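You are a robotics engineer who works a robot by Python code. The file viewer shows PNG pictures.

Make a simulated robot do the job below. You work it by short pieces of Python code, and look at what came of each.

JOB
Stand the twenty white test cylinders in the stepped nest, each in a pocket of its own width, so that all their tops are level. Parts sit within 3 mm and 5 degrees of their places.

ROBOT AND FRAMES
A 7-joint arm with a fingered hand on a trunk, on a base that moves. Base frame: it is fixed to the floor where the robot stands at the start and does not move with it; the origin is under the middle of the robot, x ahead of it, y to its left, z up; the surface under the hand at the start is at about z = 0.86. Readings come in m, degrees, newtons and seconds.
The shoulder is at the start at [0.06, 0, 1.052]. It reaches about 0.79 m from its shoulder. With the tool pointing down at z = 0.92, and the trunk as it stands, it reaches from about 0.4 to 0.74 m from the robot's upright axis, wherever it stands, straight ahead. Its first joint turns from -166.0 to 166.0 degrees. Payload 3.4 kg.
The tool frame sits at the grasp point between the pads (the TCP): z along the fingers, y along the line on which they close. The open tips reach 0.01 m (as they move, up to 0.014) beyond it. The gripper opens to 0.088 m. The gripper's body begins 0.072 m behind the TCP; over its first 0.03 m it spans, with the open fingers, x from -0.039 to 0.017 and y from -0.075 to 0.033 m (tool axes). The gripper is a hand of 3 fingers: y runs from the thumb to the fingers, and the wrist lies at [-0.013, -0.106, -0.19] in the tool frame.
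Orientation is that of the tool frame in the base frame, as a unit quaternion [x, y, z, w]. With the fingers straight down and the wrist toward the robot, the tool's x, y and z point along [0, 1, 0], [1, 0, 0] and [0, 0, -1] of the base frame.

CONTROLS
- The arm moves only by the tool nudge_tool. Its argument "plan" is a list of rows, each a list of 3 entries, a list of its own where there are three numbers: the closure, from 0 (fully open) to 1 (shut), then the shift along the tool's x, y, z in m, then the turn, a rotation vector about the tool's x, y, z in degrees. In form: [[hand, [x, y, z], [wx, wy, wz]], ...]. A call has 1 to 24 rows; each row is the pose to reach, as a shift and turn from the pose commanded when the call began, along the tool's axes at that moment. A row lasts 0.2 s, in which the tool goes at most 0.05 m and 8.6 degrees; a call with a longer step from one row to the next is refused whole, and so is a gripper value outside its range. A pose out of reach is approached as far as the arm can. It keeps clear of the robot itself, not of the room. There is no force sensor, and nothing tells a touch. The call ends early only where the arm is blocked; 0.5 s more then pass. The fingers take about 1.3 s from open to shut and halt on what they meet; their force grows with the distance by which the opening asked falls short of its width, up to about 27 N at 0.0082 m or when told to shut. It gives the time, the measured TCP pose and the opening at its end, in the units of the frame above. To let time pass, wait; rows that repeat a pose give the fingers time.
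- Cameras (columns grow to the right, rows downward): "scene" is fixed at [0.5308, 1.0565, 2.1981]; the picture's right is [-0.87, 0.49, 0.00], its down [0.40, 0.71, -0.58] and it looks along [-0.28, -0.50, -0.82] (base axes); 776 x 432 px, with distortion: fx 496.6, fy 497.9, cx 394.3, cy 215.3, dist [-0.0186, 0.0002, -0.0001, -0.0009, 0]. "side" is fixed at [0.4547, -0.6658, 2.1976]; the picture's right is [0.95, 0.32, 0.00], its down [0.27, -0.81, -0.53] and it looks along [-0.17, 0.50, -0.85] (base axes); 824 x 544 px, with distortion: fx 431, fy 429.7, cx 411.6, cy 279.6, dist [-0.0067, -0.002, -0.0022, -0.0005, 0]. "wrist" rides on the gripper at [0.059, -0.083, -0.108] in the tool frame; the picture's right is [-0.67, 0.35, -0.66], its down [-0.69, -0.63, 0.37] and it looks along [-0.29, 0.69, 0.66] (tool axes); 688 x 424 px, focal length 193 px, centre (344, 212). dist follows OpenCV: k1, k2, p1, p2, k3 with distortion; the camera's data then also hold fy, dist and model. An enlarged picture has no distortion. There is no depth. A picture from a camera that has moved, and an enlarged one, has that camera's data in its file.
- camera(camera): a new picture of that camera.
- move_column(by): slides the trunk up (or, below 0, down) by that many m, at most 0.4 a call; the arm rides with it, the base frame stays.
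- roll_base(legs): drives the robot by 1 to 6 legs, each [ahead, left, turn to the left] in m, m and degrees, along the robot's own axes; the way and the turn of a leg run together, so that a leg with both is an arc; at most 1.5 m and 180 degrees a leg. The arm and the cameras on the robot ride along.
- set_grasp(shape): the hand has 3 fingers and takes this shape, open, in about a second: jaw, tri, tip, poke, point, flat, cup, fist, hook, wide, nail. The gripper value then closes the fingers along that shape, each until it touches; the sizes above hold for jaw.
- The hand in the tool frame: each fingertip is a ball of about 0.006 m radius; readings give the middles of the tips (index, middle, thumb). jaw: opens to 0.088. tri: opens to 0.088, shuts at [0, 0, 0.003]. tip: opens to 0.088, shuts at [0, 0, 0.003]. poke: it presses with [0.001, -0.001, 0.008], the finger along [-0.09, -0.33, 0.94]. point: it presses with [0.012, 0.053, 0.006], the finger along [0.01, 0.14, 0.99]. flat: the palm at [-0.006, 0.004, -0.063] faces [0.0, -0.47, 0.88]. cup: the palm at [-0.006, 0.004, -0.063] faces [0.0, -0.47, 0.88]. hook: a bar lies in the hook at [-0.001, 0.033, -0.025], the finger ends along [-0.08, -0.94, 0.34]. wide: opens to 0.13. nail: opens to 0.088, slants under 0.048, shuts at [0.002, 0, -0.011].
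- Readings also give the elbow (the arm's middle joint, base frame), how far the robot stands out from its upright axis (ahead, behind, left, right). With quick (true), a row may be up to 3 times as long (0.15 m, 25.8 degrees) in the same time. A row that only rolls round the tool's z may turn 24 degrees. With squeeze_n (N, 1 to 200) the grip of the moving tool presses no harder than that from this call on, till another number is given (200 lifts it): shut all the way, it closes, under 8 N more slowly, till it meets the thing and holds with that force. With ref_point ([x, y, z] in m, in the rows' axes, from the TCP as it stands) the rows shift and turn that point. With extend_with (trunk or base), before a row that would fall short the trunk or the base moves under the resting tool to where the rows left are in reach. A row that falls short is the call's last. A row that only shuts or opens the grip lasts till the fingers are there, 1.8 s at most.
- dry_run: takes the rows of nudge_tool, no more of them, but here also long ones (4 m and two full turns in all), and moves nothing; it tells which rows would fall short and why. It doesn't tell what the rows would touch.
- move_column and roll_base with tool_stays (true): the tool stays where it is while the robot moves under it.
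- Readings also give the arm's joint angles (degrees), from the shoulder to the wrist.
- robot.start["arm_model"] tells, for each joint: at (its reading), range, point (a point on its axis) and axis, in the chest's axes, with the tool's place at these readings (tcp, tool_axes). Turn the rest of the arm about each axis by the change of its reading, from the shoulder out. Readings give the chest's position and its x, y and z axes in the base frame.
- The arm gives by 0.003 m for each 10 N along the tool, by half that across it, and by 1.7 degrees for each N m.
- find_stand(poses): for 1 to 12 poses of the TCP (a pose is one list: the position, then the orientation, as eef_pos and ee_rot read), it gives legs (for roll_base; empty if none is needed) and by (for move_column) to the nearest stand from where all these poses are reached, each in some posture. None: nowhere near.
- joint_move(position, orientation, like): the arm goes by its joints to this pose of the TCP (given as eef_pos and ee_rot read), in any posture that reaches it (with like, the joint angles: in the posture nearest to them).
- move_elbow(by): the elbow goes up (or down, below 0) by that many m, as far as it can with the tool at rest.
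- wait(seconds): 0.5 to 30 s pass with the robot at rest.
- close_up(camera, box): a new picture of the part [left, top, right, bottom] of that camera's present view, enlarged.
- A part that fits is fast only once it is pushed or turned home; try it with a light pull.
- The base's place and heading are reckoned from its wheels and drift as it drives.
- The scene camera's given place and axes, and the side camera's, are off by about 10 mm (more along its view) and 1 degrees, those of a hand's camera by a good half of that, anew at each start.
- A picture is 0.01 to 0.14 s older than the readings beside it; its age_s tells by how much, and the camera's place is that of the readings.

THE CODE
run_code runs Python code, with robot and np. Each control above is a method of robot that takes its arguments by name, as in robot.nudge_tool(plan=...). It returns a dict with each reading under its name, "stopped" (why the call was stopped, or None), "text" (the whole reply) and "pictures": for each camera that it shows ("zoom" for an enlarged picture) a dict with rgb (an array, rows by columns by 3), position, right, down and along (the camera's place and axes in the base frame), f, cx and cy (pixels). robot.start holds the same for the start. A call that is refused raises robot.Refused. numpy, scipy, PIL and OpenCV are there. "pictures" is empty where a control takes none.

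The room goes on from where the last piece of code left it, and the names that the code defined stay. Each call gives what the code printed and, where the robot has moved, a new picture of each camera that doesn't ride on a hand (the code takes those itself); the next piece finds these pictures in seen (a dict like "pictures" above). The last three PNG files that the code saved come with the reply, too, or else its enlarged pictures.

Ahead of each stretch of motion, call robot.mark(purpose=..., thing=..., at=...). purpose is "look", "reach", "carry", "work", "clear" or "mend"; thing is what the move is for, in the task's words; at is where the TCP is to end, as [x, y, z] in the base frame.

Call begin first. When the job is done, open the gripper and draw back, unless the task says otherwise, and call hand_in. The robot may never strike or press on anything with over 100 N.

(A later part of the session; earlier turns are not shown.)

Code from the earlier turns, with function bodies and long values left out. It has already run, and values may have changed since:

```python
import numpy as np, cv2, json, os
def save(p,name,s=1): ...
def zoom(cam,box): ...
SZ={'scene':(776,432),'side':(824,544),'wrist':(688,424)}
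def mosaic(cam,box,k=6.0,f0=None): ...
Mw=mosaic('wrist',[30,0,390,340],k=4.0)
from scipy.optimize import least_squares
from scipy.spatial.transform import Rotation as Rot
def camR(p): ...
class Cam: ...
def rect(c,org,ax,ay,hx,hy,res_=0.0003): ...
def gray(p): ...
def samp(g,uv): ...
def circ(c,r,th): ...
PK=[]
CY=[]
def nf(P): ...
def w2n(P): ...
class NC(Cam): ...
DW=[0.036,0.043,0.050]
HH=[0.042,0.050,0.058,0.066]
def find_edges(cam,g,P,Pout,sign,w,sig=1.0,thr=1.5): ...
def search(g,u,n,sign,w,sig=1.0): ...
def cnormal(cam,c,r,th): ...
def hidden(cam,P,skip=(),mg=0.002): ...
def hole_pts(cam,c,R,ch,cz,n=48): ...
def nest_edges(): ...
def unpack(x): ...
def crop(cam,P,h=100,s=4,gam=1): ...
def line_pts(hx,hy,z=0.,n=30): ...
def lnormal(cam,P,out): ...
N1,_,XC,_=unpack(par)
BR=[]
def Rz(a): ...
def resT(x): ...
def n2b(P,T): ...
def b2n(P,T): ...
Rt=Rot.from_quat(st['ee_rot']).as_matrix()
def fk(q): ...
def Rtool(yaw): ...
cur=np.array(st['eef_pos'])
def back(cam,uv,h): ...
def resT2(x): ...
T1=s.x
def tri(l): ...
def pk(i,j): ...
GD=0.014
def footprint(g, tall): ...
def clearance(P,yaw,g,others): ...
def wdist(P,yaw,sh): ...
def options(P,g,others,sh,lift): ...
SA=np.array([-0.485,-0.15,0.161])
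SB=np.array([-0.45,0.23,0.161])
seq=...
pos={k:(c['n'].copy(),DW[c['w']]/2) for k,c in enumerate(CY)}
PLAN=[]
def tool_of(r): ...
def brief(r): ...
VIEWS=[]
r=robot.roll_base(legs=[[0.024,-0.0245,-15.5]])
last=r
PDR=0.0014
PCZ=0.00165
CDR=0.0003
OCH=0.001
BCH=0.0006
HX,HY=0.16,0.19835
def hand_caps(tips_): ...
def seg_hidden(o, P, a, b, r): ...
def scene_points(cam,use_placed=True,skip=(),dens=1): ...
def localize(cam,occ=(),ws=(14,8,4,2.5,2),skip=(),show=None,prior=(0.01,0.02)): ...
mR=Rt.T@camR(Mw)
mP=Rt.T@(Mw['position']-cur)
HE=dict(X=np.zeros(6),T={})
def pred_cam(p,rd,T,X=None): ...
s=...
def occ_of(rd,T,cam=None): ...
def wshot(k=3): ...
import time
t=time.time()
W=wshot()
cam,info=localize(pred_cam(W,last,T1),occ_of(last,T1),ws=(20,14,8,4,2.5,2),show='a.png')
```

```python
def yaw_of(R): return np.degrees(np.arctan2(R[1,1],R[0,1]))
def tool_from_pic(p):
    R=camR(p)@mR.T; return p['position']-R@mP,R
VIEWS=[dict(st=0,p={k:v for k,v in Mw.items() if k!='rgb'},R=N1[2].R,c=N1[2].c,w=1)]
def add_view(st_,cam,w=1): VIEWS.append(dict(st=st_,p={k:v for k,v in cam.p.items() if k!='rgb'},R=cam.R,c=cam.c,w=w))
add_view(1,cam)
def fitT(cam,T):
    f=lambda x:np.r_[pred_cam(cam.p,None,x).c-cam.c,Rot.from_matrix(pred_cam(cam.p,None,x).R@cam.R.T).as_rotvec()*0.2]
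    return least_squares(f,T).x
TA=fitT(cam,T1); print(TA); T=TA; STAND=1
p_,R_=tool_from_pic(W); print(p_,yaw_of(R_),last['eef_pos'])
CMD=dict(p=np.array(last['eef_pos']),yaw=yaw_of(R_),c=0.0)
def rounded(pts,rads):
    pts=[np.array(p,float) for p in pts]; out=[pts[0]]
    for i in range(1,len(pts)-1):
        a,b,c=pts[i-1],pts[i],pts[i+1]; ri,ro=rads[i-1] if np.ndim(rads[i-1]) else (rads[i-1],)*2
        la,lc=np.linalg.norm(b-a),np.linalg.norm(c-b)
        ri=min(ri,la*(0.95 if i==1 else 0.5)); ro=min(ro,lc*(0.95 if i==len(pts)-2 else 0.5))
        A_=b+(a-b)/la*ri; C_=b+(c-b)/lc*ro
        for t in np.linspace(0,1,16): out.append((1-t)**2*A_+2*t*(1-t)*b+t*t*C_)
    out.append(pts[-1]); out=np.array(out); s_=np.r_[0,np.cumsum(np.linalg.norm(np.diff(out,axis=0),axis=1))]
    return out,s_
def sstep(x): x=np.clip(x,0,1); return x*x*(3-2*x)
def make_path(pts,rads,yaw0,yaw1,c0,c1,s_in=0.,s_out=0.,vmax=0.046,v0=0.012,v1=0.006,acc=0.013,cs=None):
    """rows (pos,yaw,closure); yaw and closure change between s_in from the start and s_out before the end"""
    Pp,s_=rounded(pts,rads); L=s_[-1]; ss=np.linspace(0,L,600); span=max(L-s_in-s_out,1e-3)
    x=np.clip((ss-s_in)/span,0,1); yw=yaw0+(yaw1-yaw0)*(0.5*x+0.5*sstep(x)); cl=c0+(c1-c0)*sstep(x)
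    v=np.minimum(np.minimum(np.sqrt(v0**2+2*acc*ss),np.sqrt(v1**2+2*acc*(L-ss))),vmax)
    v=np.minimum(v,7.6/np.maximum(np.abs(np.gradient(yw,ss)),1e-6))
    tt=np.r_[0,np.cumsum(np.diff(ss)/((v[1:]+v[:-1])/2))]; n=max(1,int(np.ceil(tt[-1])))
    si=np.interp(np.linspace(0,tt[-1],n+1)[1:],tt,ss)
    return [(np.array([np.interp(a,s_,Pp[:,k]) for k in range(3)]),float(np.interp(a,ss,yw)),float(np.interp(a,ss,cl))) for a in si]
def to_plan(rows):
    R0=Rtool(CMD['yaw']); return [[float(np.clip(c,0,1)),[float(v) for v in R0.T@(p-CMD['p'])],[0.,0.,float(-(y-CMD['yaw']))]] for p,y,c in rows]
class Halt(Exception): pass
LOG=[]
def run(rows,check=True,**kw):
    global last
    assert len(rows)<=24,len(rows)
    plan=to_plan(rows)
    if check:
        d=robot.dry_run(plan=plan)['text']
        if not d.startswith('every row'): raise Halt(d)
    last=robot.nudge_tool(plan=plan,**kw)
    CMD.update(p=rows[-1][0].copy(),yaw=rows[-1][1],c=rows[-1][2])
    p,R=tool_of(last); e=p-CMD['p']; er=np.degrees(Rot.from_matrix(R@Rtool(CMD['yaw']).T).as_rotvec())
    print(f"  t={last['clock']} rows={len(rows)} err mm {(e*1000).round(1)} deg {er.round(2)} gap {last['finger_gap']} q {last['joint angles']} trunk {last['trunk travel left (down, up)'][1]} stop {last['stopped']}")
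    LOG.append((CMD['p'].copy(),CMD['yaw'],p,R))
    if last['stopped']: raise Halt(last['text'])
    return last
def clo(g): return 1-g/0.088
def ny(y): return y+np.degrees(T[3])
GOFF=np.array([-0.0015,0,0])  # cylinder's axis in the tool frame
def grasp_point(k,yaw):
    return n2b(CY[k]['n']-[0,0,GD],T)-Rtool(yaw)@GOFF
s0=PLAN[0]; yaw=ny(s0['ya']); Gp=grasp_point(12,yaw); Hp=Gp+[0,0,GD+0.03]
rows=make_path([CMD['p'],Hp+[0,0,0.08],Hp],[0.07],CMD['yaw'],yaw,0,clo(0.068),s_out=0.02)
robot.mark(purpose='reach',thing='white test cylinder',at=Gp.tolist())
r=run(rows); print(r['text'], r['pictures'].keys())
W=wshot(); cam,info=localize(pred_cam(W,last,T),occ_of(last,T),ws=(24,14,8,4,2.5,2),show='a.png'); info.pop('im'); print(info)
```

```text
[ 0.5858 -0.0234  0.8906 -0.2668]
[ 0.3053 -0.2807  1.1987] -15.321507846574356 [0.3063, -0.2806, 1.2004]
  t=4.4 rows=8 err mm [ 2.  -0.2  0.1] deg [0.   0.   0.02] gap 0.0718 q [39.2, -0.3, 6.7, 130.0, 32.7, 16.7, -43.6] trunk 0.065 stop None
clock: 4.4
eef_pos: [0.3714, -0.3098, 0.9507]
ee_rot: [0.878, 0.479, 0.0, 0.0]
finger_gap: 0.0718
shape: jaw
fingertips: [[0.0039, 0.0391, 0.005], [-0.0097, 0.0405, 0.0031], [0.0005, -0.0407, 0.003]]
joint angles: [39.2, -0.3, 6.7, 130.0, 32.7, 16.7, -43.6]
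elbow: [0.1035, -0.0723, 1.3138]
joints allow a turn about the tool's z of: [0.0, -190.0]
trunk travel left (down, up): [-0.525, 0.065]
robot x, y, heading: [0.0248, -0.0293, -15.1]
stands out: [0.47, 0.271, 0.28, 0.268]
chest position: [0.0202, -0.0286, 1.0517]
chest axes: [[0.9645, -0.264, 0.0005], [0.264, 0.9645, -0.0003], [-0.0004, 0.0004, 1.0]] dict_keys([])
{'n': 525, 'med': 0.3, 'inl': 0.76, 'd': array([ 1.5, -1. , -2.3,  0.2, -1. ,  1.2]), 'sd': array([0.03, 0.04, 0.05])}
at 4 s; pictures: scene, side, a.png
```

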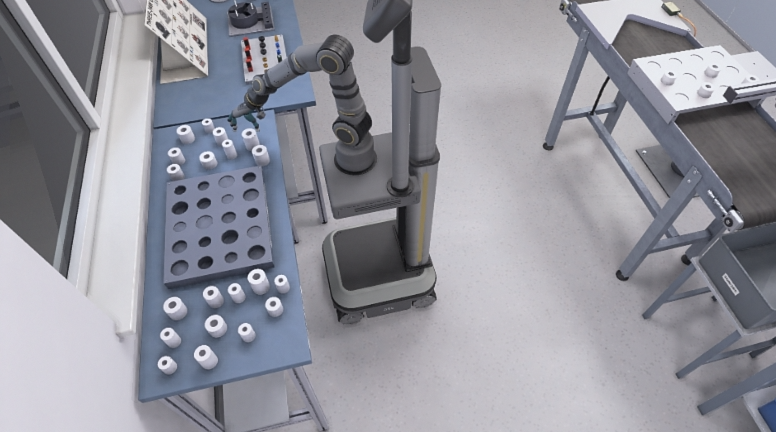

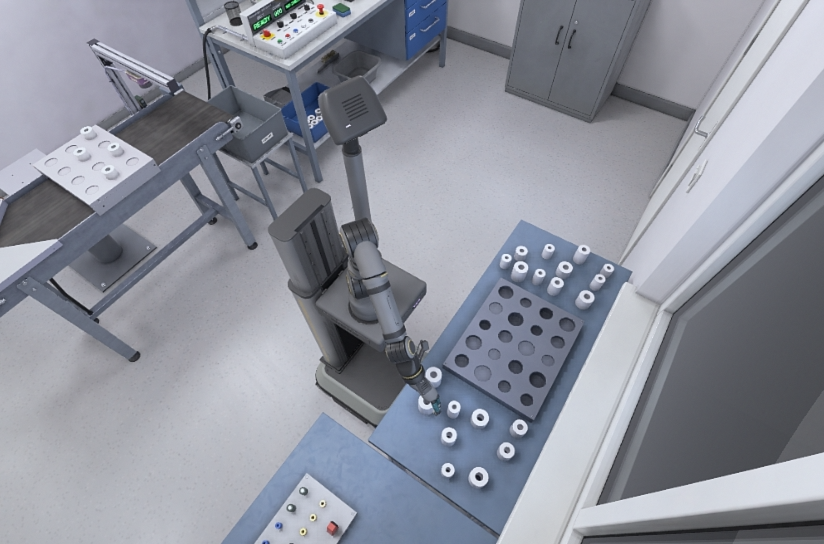

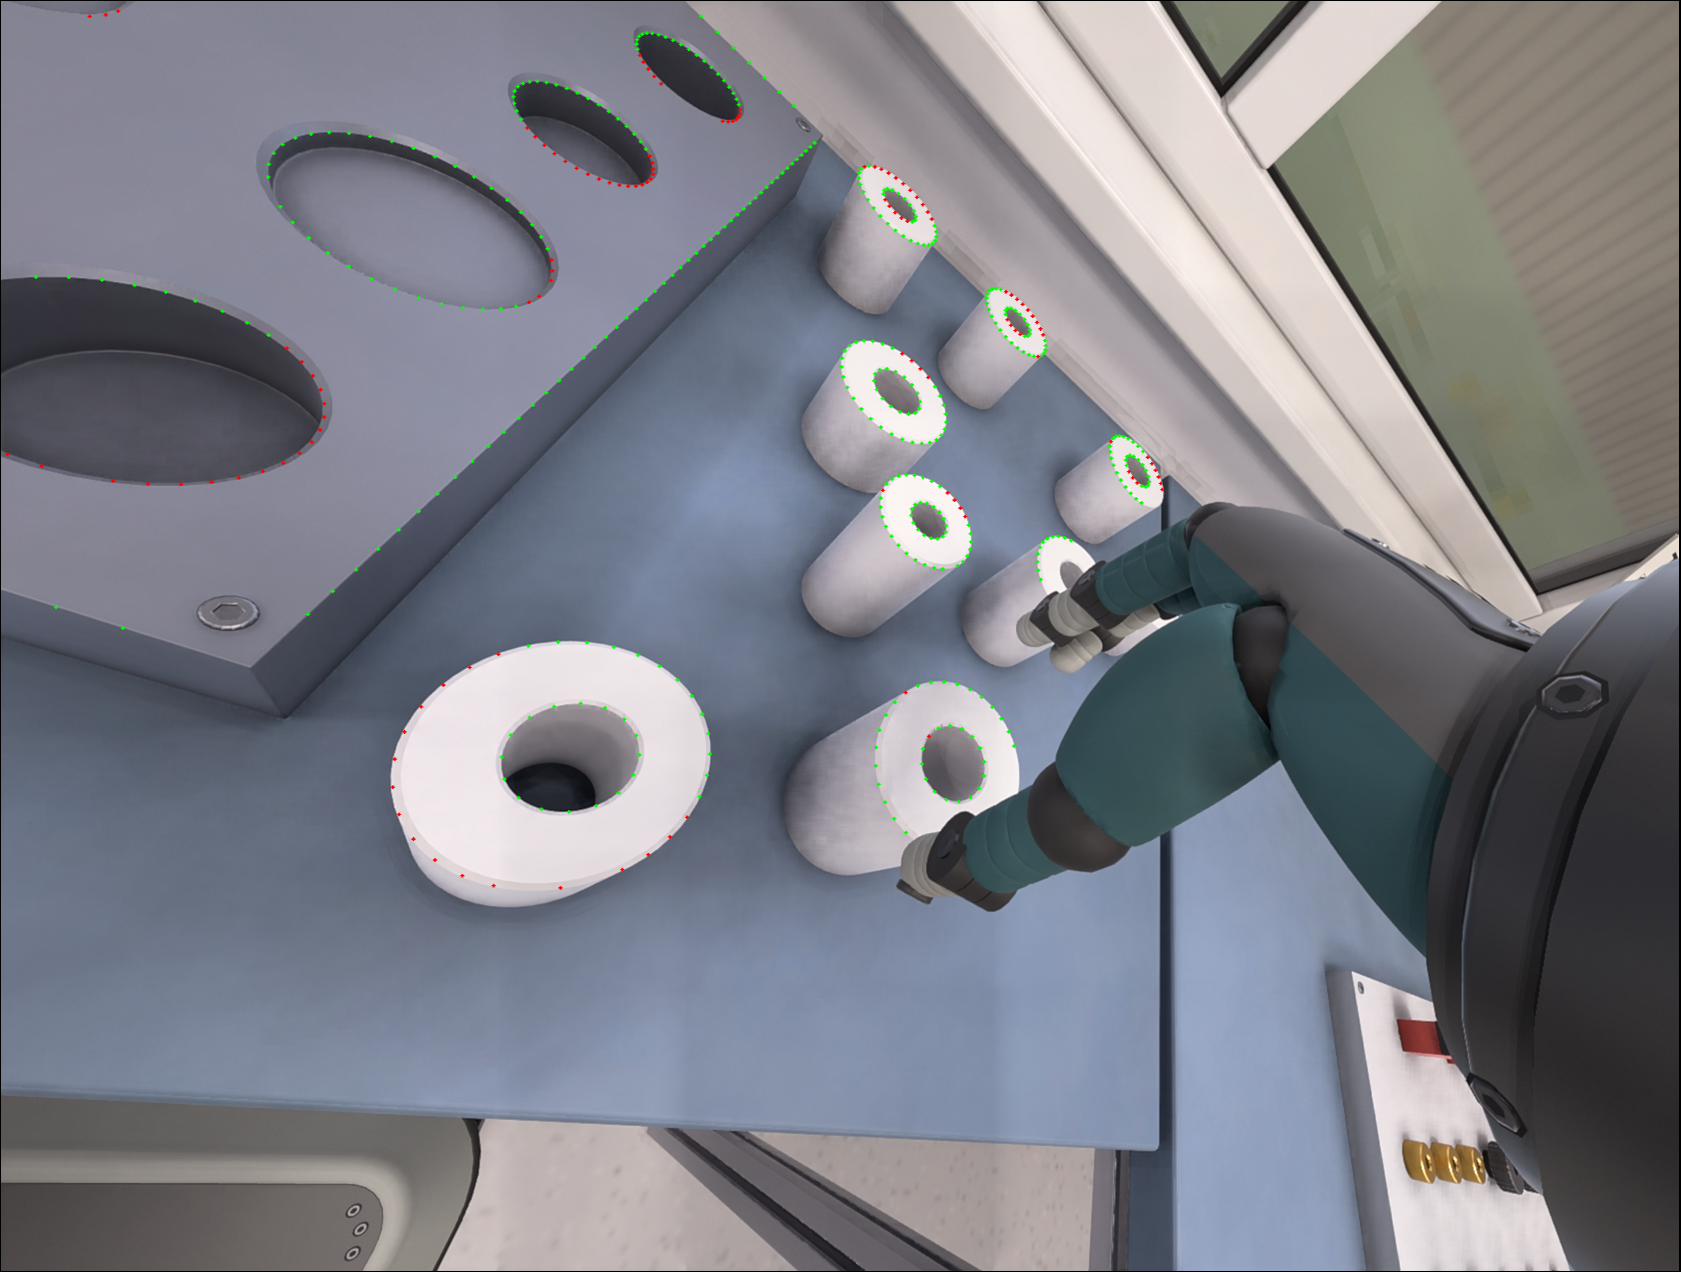

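```python
add_view(1,cam); VIEWS[-1]['cmd']=(CMD['p'].copy(),CMD['yaw']); Wh=W; camh=cam
def fixed_zoom(ci,P,k=6.):
    nm=('side','scene')[ci]; c=N1[ci]; Y=(np.asarray(P)-c.c)@c.R; p0=robot.start['pictures'][nm]; Wd,Hd=SZ[nm]
    u=Y[0]/Y[2]*p0['f']+p0['cx']; v=Y[1]/Y[2]*p0['fy']+p0['cy']; bw,bh=Wd/k,Hd/k
    l=float(np.clip(u-bw/2,0,Wd-bw)); t=float(np.clip(v-bh/2,0,Hd-bh))
    return c.on(zoom(nm,[l,t,l+bw,t+bh]))
def tool_in_nest(cam):
    X=HE['X']; R=cam.R@(Rot.from_rotvec(X[3:]).as_matrix()@mR).T; return cam.c-R@(mP+X[:3]),R
def draw_tips(c,tn,h=130,s=4):
    im=crop(c,tn.mean(0),h,s); m=c.proj(tn.mean(0)).astype(int)
    for P in tn:
        u=(c.proj(P)-(m-h))*s+(s-1)/2; cv2.circle(im,(int(u[0]*16),int(u[1]*16)),int(16*s*0.006*c.f/((P-c.c)@c.R[:,2])),(255,0,0),1,cv2.LINE_AA,4)
    return im
pt,Rtn=tool_in_nest(cam); tn=pt+np.array(last['fingertips'])@Rtn.T
print('tool in nest',pt,'cyl in tool',Rtn.T@(CY[12]['n']-pt), 'tilt',np.degrees(Rtn[:2,2]))
zs=[fixed_zoom(0,pt),fixed_zoom(1,pt)]
save(np.hstack([draw_tips(c,tn,110,4) for c in zs]),'a.png')
Z=zoom('wrist',[280,180,395,310]); save(draw_tips(cam.on(wshot(3)),tn,200,3),'b.png')
# chamfer profile of a near pocket and a near cylinder
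g=gray(Wh)
def prof_map(c,R,th,drs,dzs):
    return np.array([[samp(g,cam.proj(circ(c+[0,0,dz],R+dr,th))).mean() for dr in drs] for dz in dzs])
for nm,c,R in (('pocket',pk(2,4)['n'],0.025),('pocket',pk(3,4)['n'],0.0215),('cyl',CY[11]['n'],0.025)):
    v=c-cam.c; a0=np.arctan2(v[1],v[0]); print(nm,'elev',np.degrees(np.arctan2(-v[2],np.hypot(*v[:2]))))
    for lab,da in (('far',0),('left',np.pi/2),('near',np.pi),('right',-np.pi/2)):
        drs=np.arange(-0.003,0.0046,0.00025); print(lab,prof_map(c,R,a0+da+np.linspace(-.1,.1,9),drs,[0])[0].round().astype(int))
```

```text
tool in nest [-0.1306 -0.3332  0.0558] cyl in tool [-0.0023 -0.0026  0.0258] tilt [-0.0076  0.1004]
pocket elev 42.30188667739806
far [ 56  57  58  58  58  58  57  59  71  98 133 159 168 166 164 164 164 164 165 165 165 166 164 160 153 148 146 146 146 146 146]
left [107 106 104 101  99  97  96  98  98  93  88  83  77  69  70  73  90 121 124 123 123 123 124 125 140 143 142 142 142 142 142]
near [143 143 143 143 142 141 140 140 140 139 139 138 137 136 135 135 134 133 132 131 131 130 132 139 148 150 150 149 149 149 150]
right [ 99  96  94  92  90  89  86  85  83  78  72  66  63  63  68  85 109 117 116 116 115 114 119 137 147 148 147 147 148 148 148]
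pocket elev 53.154842655843105
far [ 59  59  59  59  59  59  59  60  61  60  59  71 117 147 147 146 147 147 147 147 146 146 145 144 142 141 142 141 142 141 141]
left [0 0 0 0 0 0 0 0 0 0 0 0 0 0 0 0 0 0 0 0 0 0 0 0 0 0 0 0 0 0 0]
near [ 85  84  84  85  85  84  83  83  83  83  83  83  83  82  82  82  81  80  79  80  88 104 111 132 142 141 141 140 141 140 140]
right [ 58  59  59  60  60  62  63  64  65  65  67  69  71  73  75  84 117 129 127 128 129 129 130 142 146 146 146 146 146 147 147]
cyl elev 76.2385130774179
far [234 234 234 234 234 234 235 236 231 222 222 196 138 118 121 122 122 122 123 124 125 125 126 126 126 127 127 127 128 128 128]
left [234 233 234 234 234 234 234 235 234 218 217 218 216 119  83  87  87  87  88  87  88  88  88  88  89  89  89  89  89  90  90]
near [230 231 231 231 232 232 232 233 232 214 213 214 214 215 203 200 200 200 198 196 194 190 185 177 169 152  98  93  95  97  98]
right [220 219 219 219 219 219 219 220 213 198 195 198 179 114  94  97  97  97  98  98  99  99  99  99  98  98  98  98  98  98  98]
at 4 s; pictures: a.png, b.png
```

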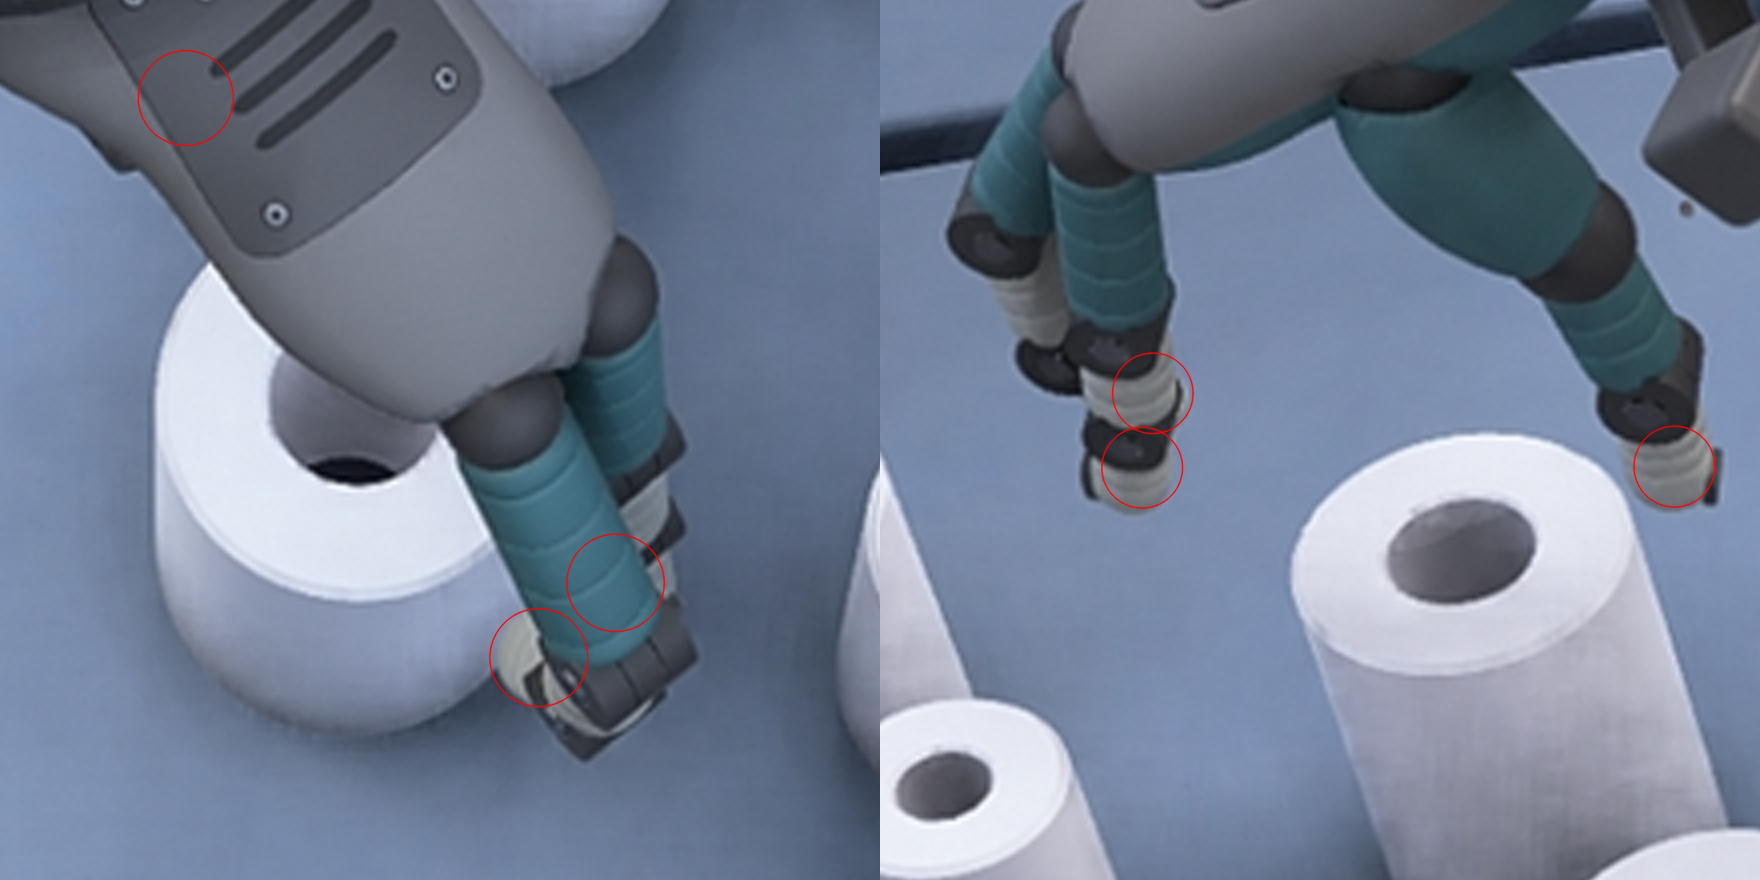

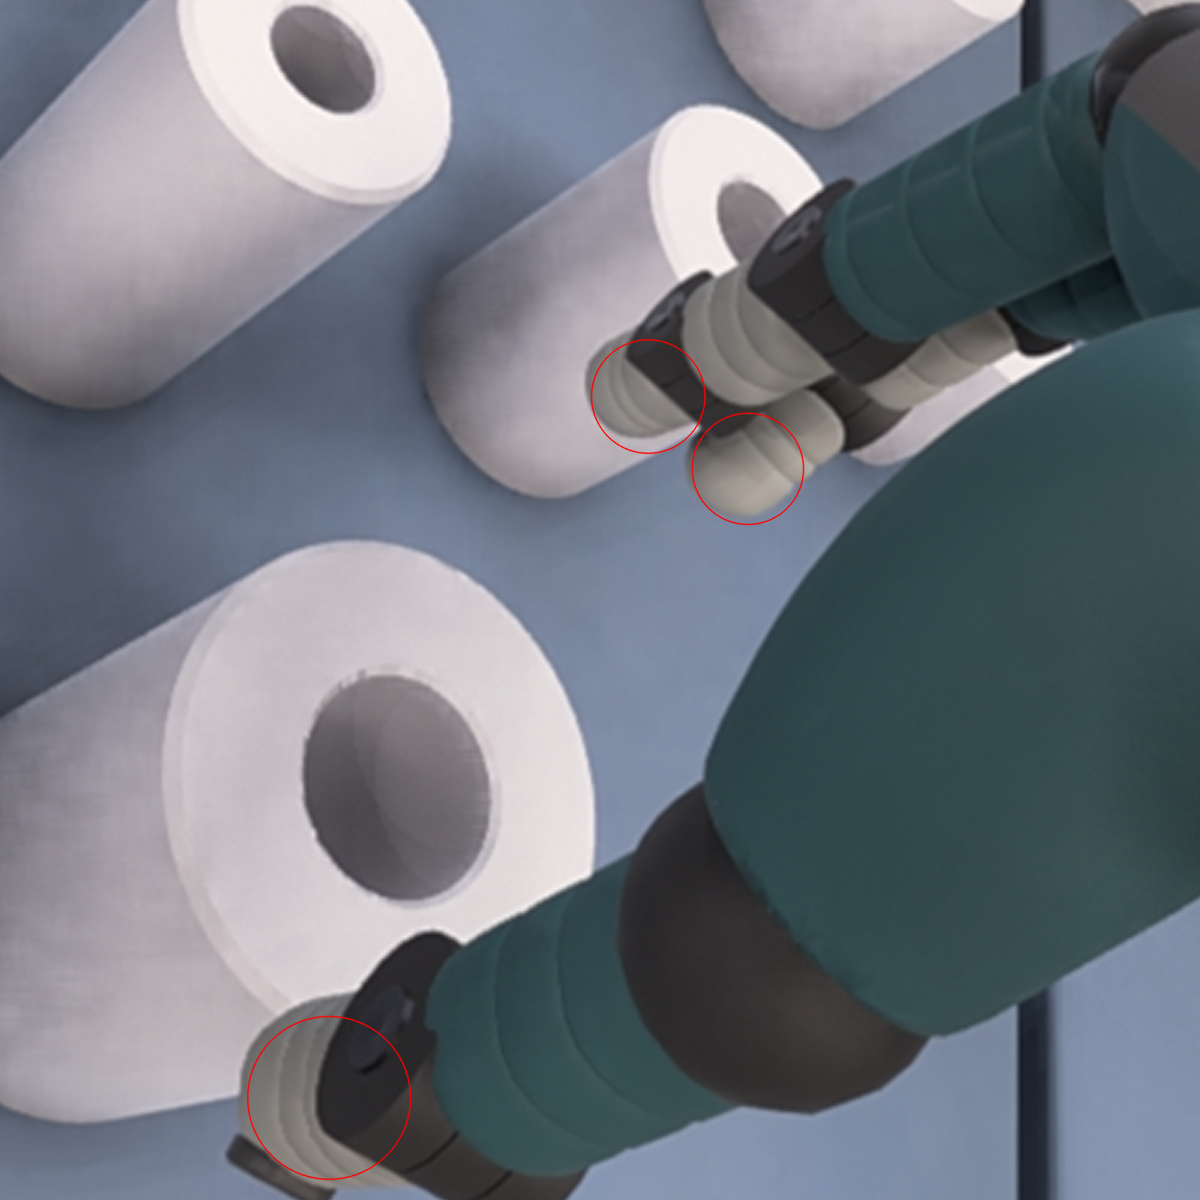

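```python
GD=0.012; GOFF=np.array([-0.0018,0,0])
HE['X'][:3]+=np.array([0.0003,-0.0008,-0.0005])
pt,Rtn=tool_in_nest(cam)
want=CY[12]['n']-[0,0,GD]-Rtn@GOFF
dv=Rz(T[3])@(want-pt); print(dv)
p0=CMD['p'].copy()
rows=[(p0+[dv[0]*a,dv[1]*a,dv[2]*b],CMD['yaw'],CMD['c']) for a,b in ((0.7,0.3),(1,0.68),(1,0.92),(1,1))]
rows.append((rows[-1][0],CMD['yaw'],1.0))
r=run(rows,squeeze_n=14); print(r['fingertips'])
W=wshot(); cam,info=localize(pred_cam(W,last,T),occ_of(last,T),skip=(12,),ws=(24,14,8,4,2.5,2),show='a.png'); info.pop('im'); print(info)
pt,Rtn=tool_in_nest(cam); print('tool in nest',pt,'want',want)
tn=pt+np.array(last['fingertips'])@Rtn.T
zs=[fixed_zoom(0,pt),fixed_zoom(1,pt)]
save(np.hstack([draw_tips(c,tn,110,4) for c in zs]),'b.png')
```

```text
[-0.0029  0.0017 -0.0373]
  t=7.4 rows=5 err mm [ 1.7 -0.   0.1] deg [0.   0.   0.02] gap 0.0422 q [41.1, 4.6, 8.3, 132.9, 52.7, 10.8, -64.9] trunk 0.065 stop None
[[0.0055, 0.0276, 0.0029], [-0.0103, 0.0283, 0.0029], [0.0003, -0.0281, 0.0023]]
{'n': 401, 'med': 0.35, 'inl': 0.68, 'd': array([ 2. , -0.1, -3.9, -0. , -2.8,  0.6]), 'sd': array([0.03, 0.04, 0.06])}
tool in nest [-0.1342 -0.3333  0.0175] want [-0.1332 -0.3328  0.018 ]
at 7 s; pictures: scene, side, a.png, b.png
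```

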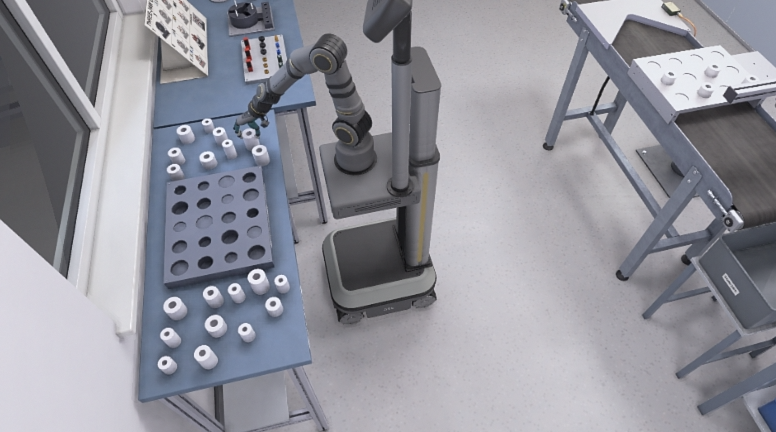

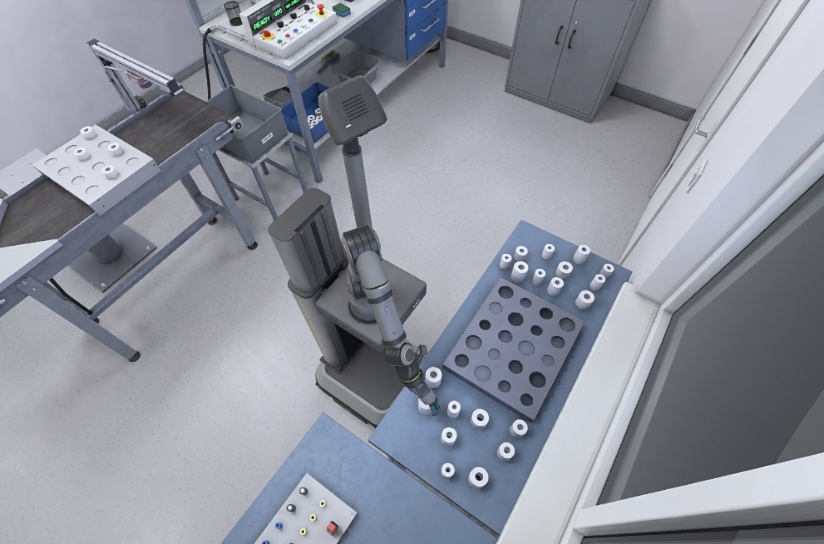

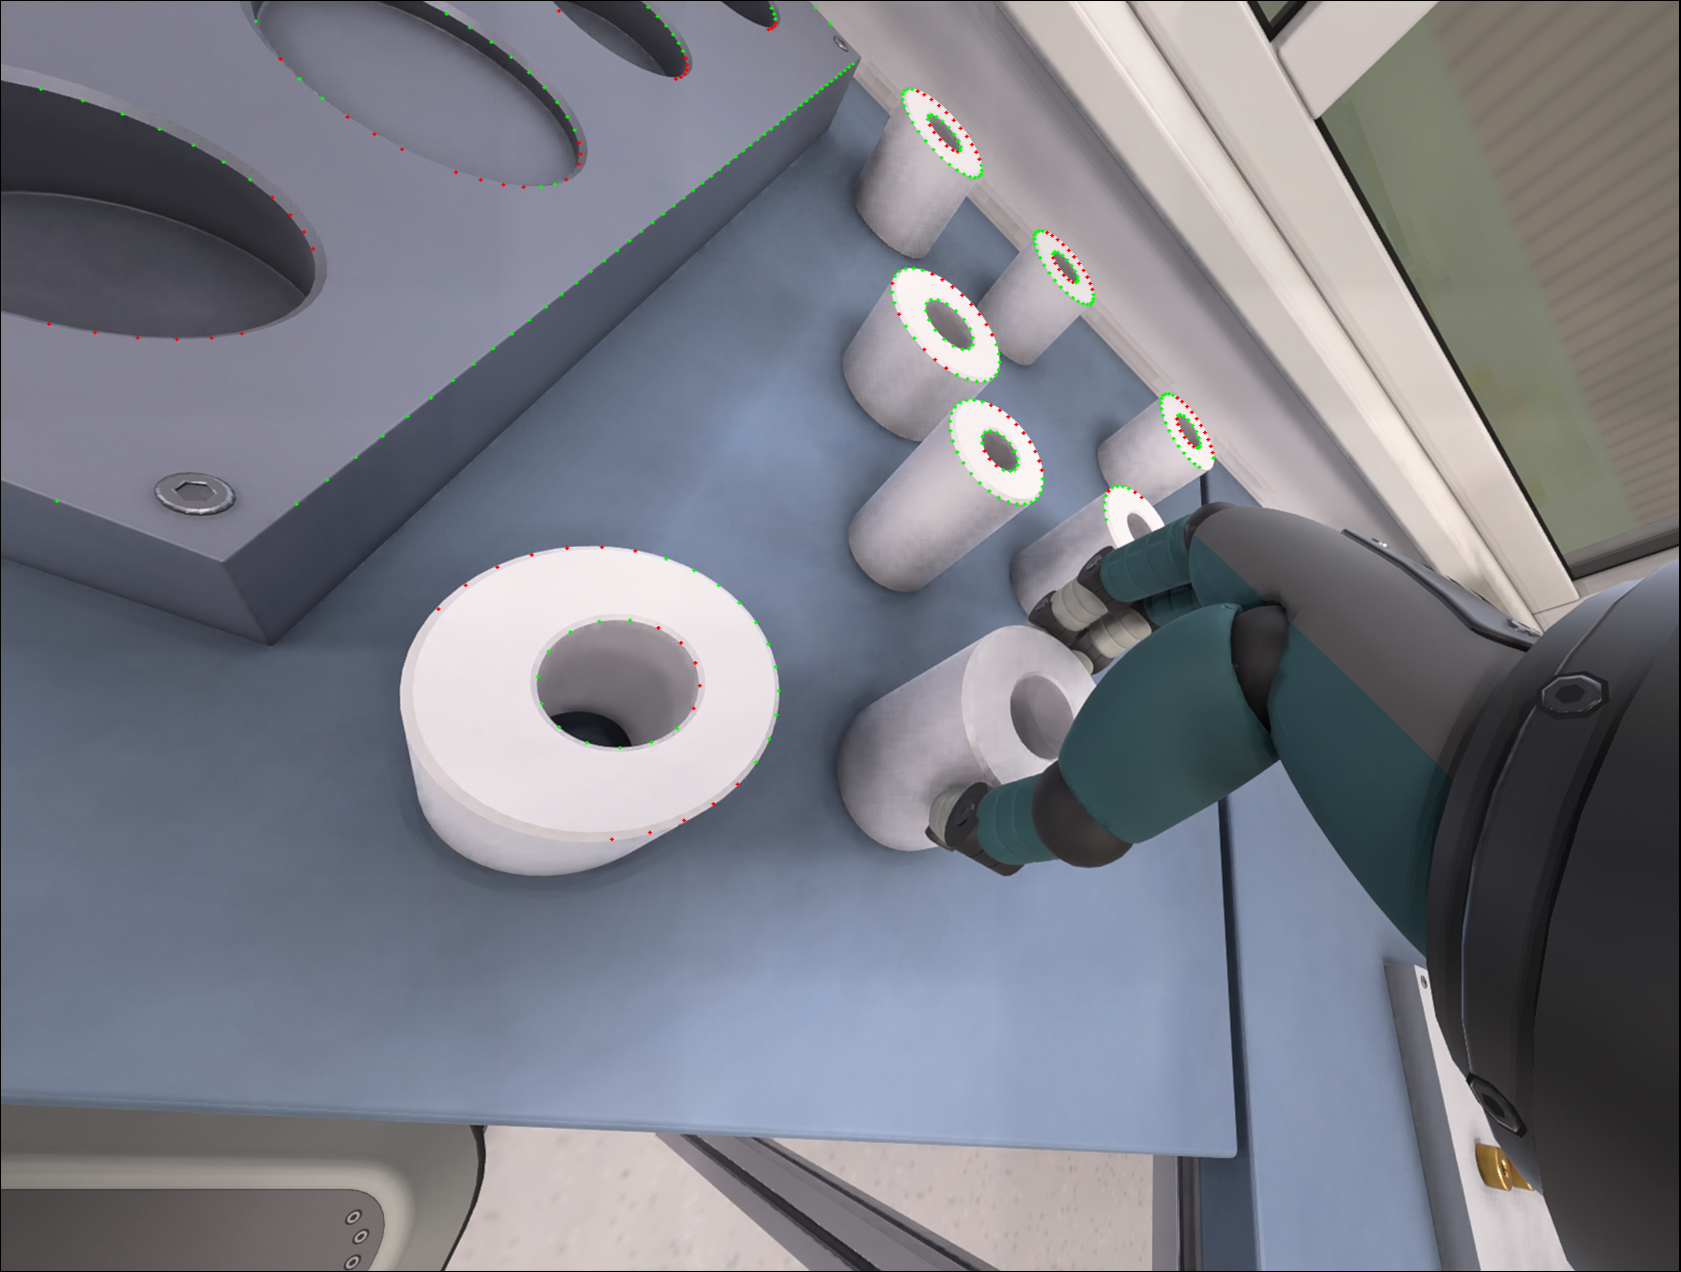

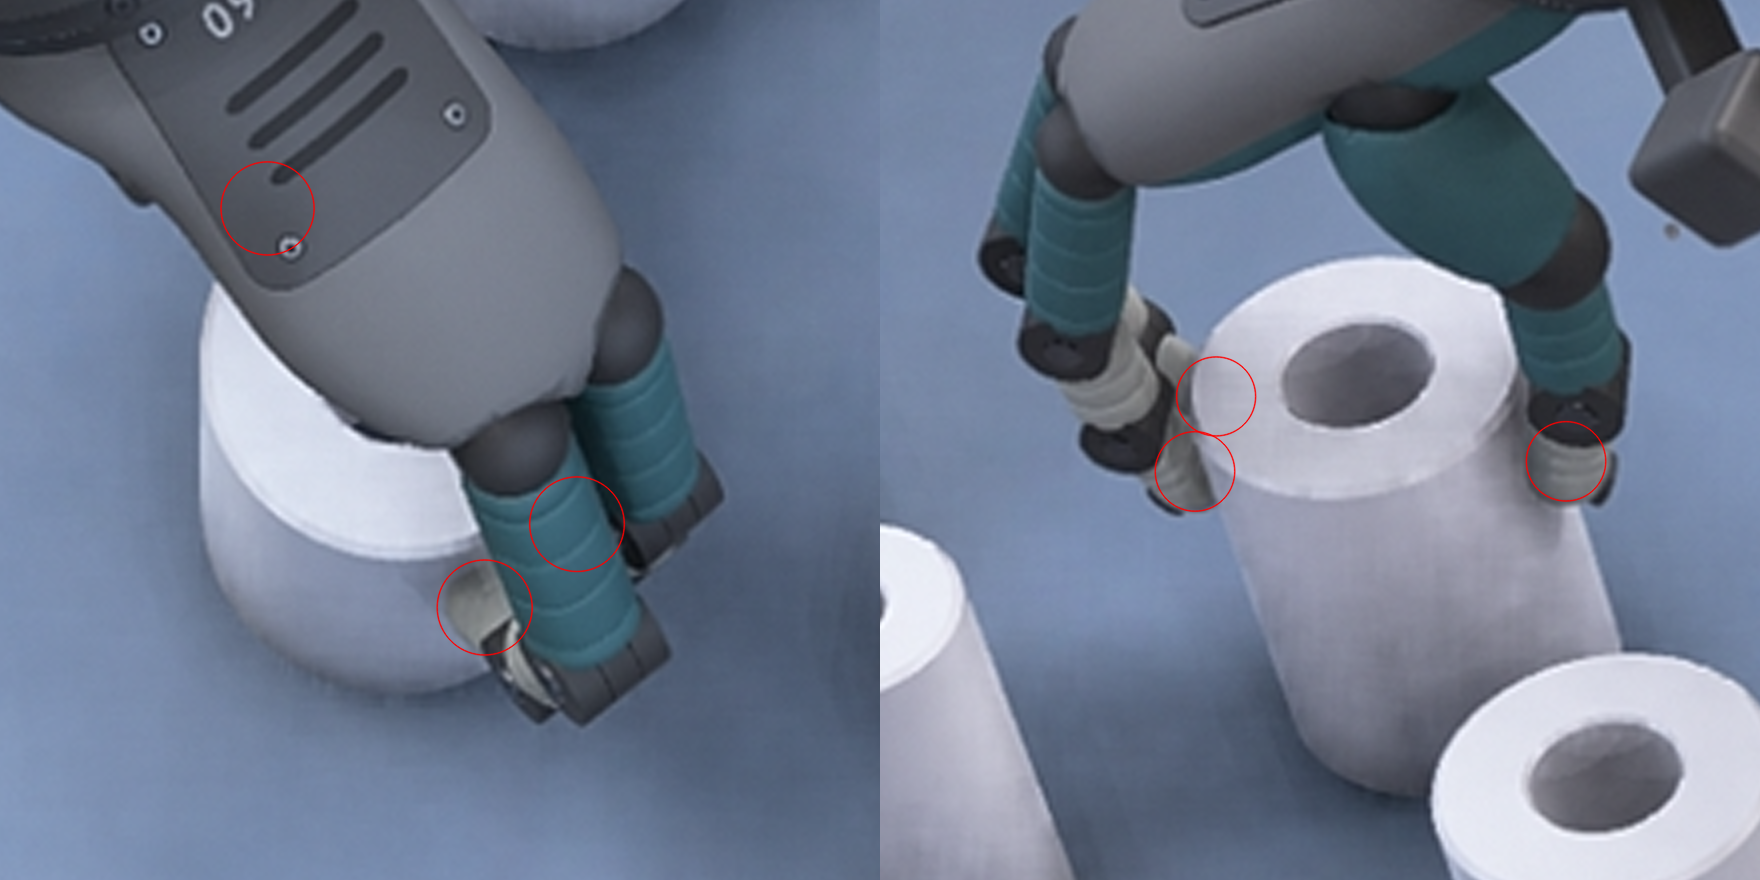

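```python
def local_cam(cam,c,Rc): return NC(cam.p,Rc.T@cam.R,Rc.T@(cam.c-c))
def chamf(cam,cA,rA,cB,rB,th,outer):
    uA,nn=cnormal(cam,cA,rA,th); uB=cam.proj(circ(cB,rB,th)); a=((uA-uB)*nn).sum(1)>0
    if not outer: a=~a
    return np.where(a[:,None],circ(cA,rA,th),circ(cB,rB,th)),nn
def bias(cam,c): return min(0.0003,0.55*np.linalg.norm(c-cam.c)/cam.f)
def cyl_edges(lc,w,H,n=1,foot=True,zmin=None):
    """edges of a cylinder in its own frame (top centre at 0): list of (P, normals, sign, thr, tag)"""
    R=DW[w]/2+bias(lc,np.zeros(3)); o=np.zeros(3); z=np.array([0,0,1.]); out=[]
    a0=np.arctan2(lc.c[1],lc.c[0]); dist=np.hypot(*lc.c[:2]); half=np.arccos(min(1,R/dist))
    th=a0+np.pi+np.linspace(-1,1,int(30*n))*(np.pi-half)
    P,nn=chamf(lc,o,R-0.001,o-0.001*z,R,th,True); out.append((P,nn,-1,3,'t'))
    if half>0.3:
        th=a0+np.linspace(-1,1,int(20*n))*(half-0.1); u,nn=cnormal(lc,o-0.001*z,R,th); out.append((circ(o-0.001*z,R,th),nn,-1,3,'n'))
    th=np.linspace(0,2*np.pi,int(24*n),endpoint=False); rb=BR[w]+0.0002-bias(lc,o)
    P,nn=chamf(lc,o,rb+0.0007,o-0.0007*z,rb,th,False); out.append((P,nn,1,3,'b'))
    if foot and half>0.3:
        th=a0+np.linspace(-1,1,int(36*n))*half; P,nn=chamf(lc,o-H*z,R-0.001,o-(H-0.001)*z,R,th,True); out.append((P,nn,0,2,'f'))
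        for sg in (1,-1):
            e=np.array([np.cos(a0+sg*half),np.sin(a0+sg*half),0]); P=R*e-np.linspace(0.003,H-0.003,int(18*n))[:,None]*z
            u=lc.proj(P); t=u[-1]-u[0]; nn=np.array([t[1],-t[0]])/np.linalg.norm(t); nn*=np.sign(nn@(lc.proj(P[0]+e*0.001)-u[0])); out.append((P,np.tile(nn,(len(P),1)),0,2,'s'))
    return out
def scene_points(cam,use_placed=True,skip=(),dens=1):
    out=[]
    def vis(c,R): 
        Y=(c-cam.c)@cam.R
        if Y[2]<R+0.03: return False
        u=cam.proj(c); m=R*cam.f/Y[2]*2.5; h,w=cam.p['rgb'].shape[:2]; return -m<u[0]<w+m and -m<u[1]<h+m
    def dn(c,R): return float(np.clip(R*cam.f/((c-cam.c)@cam.R[:,2])/45,0.5,2.5))
    for k,p in enumerate(PK):
        R=DW[p['w']]/2+0.0013
        if p['full'] is None and vis(p['n'],R):
            th=np.linspace(0,2*np.pi,int(40*dn(p['n'],R)),endpoint=False)
            P,nn=chamf(cam,p['n'],R+0.0016,p['n']-[0,0,0.00155],R,th,False); ok=~hidden(cam,P); out.append((P[ok],nn[ok],1,3,1,('p',k)))
    for k,(P,o) in enumerate(line_pts(HX,HY,n=70*dens)):
        P=P[((P-cam.c)@cam.R[:,2])>0.03]
        if len(P): u,nn=lnormal(cam,P,o); ok=~hidden(cam,P); out.append((P[ok],nn[ok],0,2.,1.,('l',k)))
    for k,c in enumerate(CY):
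        if k in skip or c['state']=='hand' or (c['state']=='placed' and not (use_placed and c.get('meas'))) or not vis(c['n'],0.025): continue
        for P,nn,sg,thr,tag in cyl_edges(local_cam(cam,c['n'],np.eye(3)),c['w'],HH[c['h']],dn(c['n'],0.022),foot=False):
            if tag=='n': continue
            P=P+c['n']; ok=~hidden(cam,P,skip=(k,)); out.append((P[ok],nn[ok],sg,4,1,(tag,k)))
    return out
def tiltR(t): return Rot.from_rotvec([t[0],t[1],0]).as_matrix()
def fit_cyl(views,k,c0,t0=(0,0),ws=(12,7,4,2.5,2),show=False,prior=(0.004,0.06),nest=True):
    """views: list of (cam, occluders). returns top centre, tilt"""
    w_,H=CY[k]['w'],HH[CY[k]['h']]; x0=np.r_[c0,t0]; x=x0.copy(); gs=[gray(c.p) for c,_ in views]
    for w in ws:
        O=[]
        for (cam,occ),g in zip(views,gs):
            Rc=tiltR(x[3:]); lc=local_cam(cam,x[:3],Rc); mmpx=np.linalg.norm(lc.c)/cam.f; ww=max(2,w*min(1,0.00035/mmpx)); Pl=[];Q=[];Nn=[]
            for P,nn,sg,thr,tag in cyl_edges(lc,w_,H,1.5):
                if tag=='n' and ww>3: continue
                sg_=max(1,ww/6); q,b,ok=search(g,lc.proj(P),nn,sg,ww if tag!='n' else 1.5,sig=sg_); ok&=b>thr/sg_; Pw=P@Rc.T+x[:3]; ok&=~hidden(cam,Pw,skip=(k,))
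                if nest: ok&=~((Pw[:,2]<0.001)&(np.abs(Pw[:,0])<0.16)&(np.abs(Pw[:,1])<0.2))
                for a,b_,r_ in occ: ok&=~seg_hidden(cam.c,Pw,a,b_,r_)
                Pl.append(P[ok]);Q.append(q[ok]);Nn.append(nn[ok])
            O.append((cam,np.vstack(Pl),np.vstack(Q),np.vstack(Nn)))
        def f(x):
            Rc=tiltR(x[3:]); return np.concatenate([((cam.proj(P@Rc.T+x[:3])-Q)*Nn).sum(1) for cam,P,Q,Nn in O]+[(x[:3]-x0[:3])/prior[0]*0.5,(x[3:]-x0[3:])/prior[1]*0.5])
        s=least_squares(f,x,loss='cauchy',f_scale=max(0.4,w/7),x_scale=[.001]*3+[.02]*2); x=s.x
    e=s.fun[:-5]; Rc=tiltR(x[3:]); info=dict(n=[len(o[1]) for o in O],med=round(float(np.median(np.abs(e))),2),inl=round(float((np.abs(e)<0.8).mean()),2)); ims=[]; i0=0
    for cam,P,Q,Nn in O:
        if show:
            mid=x[:3]-Rc[:,2]*H/2; h=int(0.062*cam.f/((mid-cam.c)@cam.R[:,2])); s_=600/(2*h); m=cam.proj(mid)
            M=np.array([[s_,0,300-m[0]*s_],[0,s_,300-m[1]*s_]]); im=cv2.warpAffine(cam.p['rgb'],M,(600,600),flags=cv2.INTER_CUBIC)
            for u,ee in zip(cam.proj(P@Rc.T+x[:3]),e[i0:i0+len(P)]):
                u=(u-m)*s_+300; cv2.circle(im,(int(u[0]*16),int(u[1]*16)),20,(0,200,0) if abs(ee)<0.8 else (255,0,0),-1,cv2.LINE_AA,4)
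            ims.append(im)
        i0+=len(P)
    return x[:3],x[3:],info,ims
def hand_caps(tips_):
    ti,tm,tt=np.array(tips_); tj=tt+[0,-0.001,-0.012]; tk=np.array([0,-0.034,-0.037])
    caps=[(tt,tj,0.009),(tj,tk,0.0095),(tk,np.array([0,-0.026,-0.075]),0.0155)]
    for t_,x in ((ti,0.011),(tm,-0.015)):
        m=np.array([x,0.040+0.0*t_[1],-0.028]); caps+=[(t_,m,0.009),(m,np.array([x,0.025,-0.068]),0.010)]
    caps+=[(np.array([-0.003,0.012,-0.078]),np.array([-0.008,-0.05,-0.12]),0.026),(np.array([-0.008,-0.05,-0.12]),np.array([-0.013,-0.106,-0.19]),0.04)]
    return caps
def occ_at(pt,Rtn,rd): return [(pt+Rtn@a,pt+Rtn@b,r_) for a,b,r_ in hand_caps(rd['fingertips'])]
cam,info=localize(cam,occ_of(last,T),skip=(12,),ws=(4,2.5,2,2),show='a.png'); info.pop('im'); print(info)
pt,Rtn=tool_in_nest(cam); occ=occ_at(pt,Rtn,last)
for vs in ([(cam,occ)],[(z,occ) for z in zs],[(cam,occ)]+[(z,occ) for z in zs]):
    c,t,info,ims=fit_cyl(vs,12,CY[12]['n'],show=True); print(c,np.degrees(t),info,'moved',((c-CY[12]['n'])*1000).round(1),'in tool',Rtn.T@(c-pt))
save(np.hstack(ims),'b.png')
```

```text
{'n': 679, 'med': 0.24, 'inl': 0.82, 'd': array([ 0. , -0. , -0.2,  0.8, -0.2, -0.3]), 'sd': array([0.02, 0.02, 0.03])}
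[-0.1344 -0.334   0.0304] [ 0.0314 -0.0663] {'n': [135], 'med': 0.18, 'inl': 0.88} moved [-0.6  0.5  0.4] in tool [-0.0007  0.     -0.0132]
[-0.134  -0.3348  0.0305] [-0.0416 -0.0939] {'n': [64, 133], 'med': 0.24, 'inl': 0.93} moved [-0.3 -0.3  0.5] in tool [-0.0014  0.0007 -0.0132]
[-0.1341 -0.3347  0.0303] [0.614  0.1906] {'n': [116, 77, 134], 'med': 0.53, 'inl': 0.7} moved [-0.4 -0.1  0.3] in tool [-0.0013  0.0005 -0.0131]
at 7 s; pictures: a.png, b.png
```

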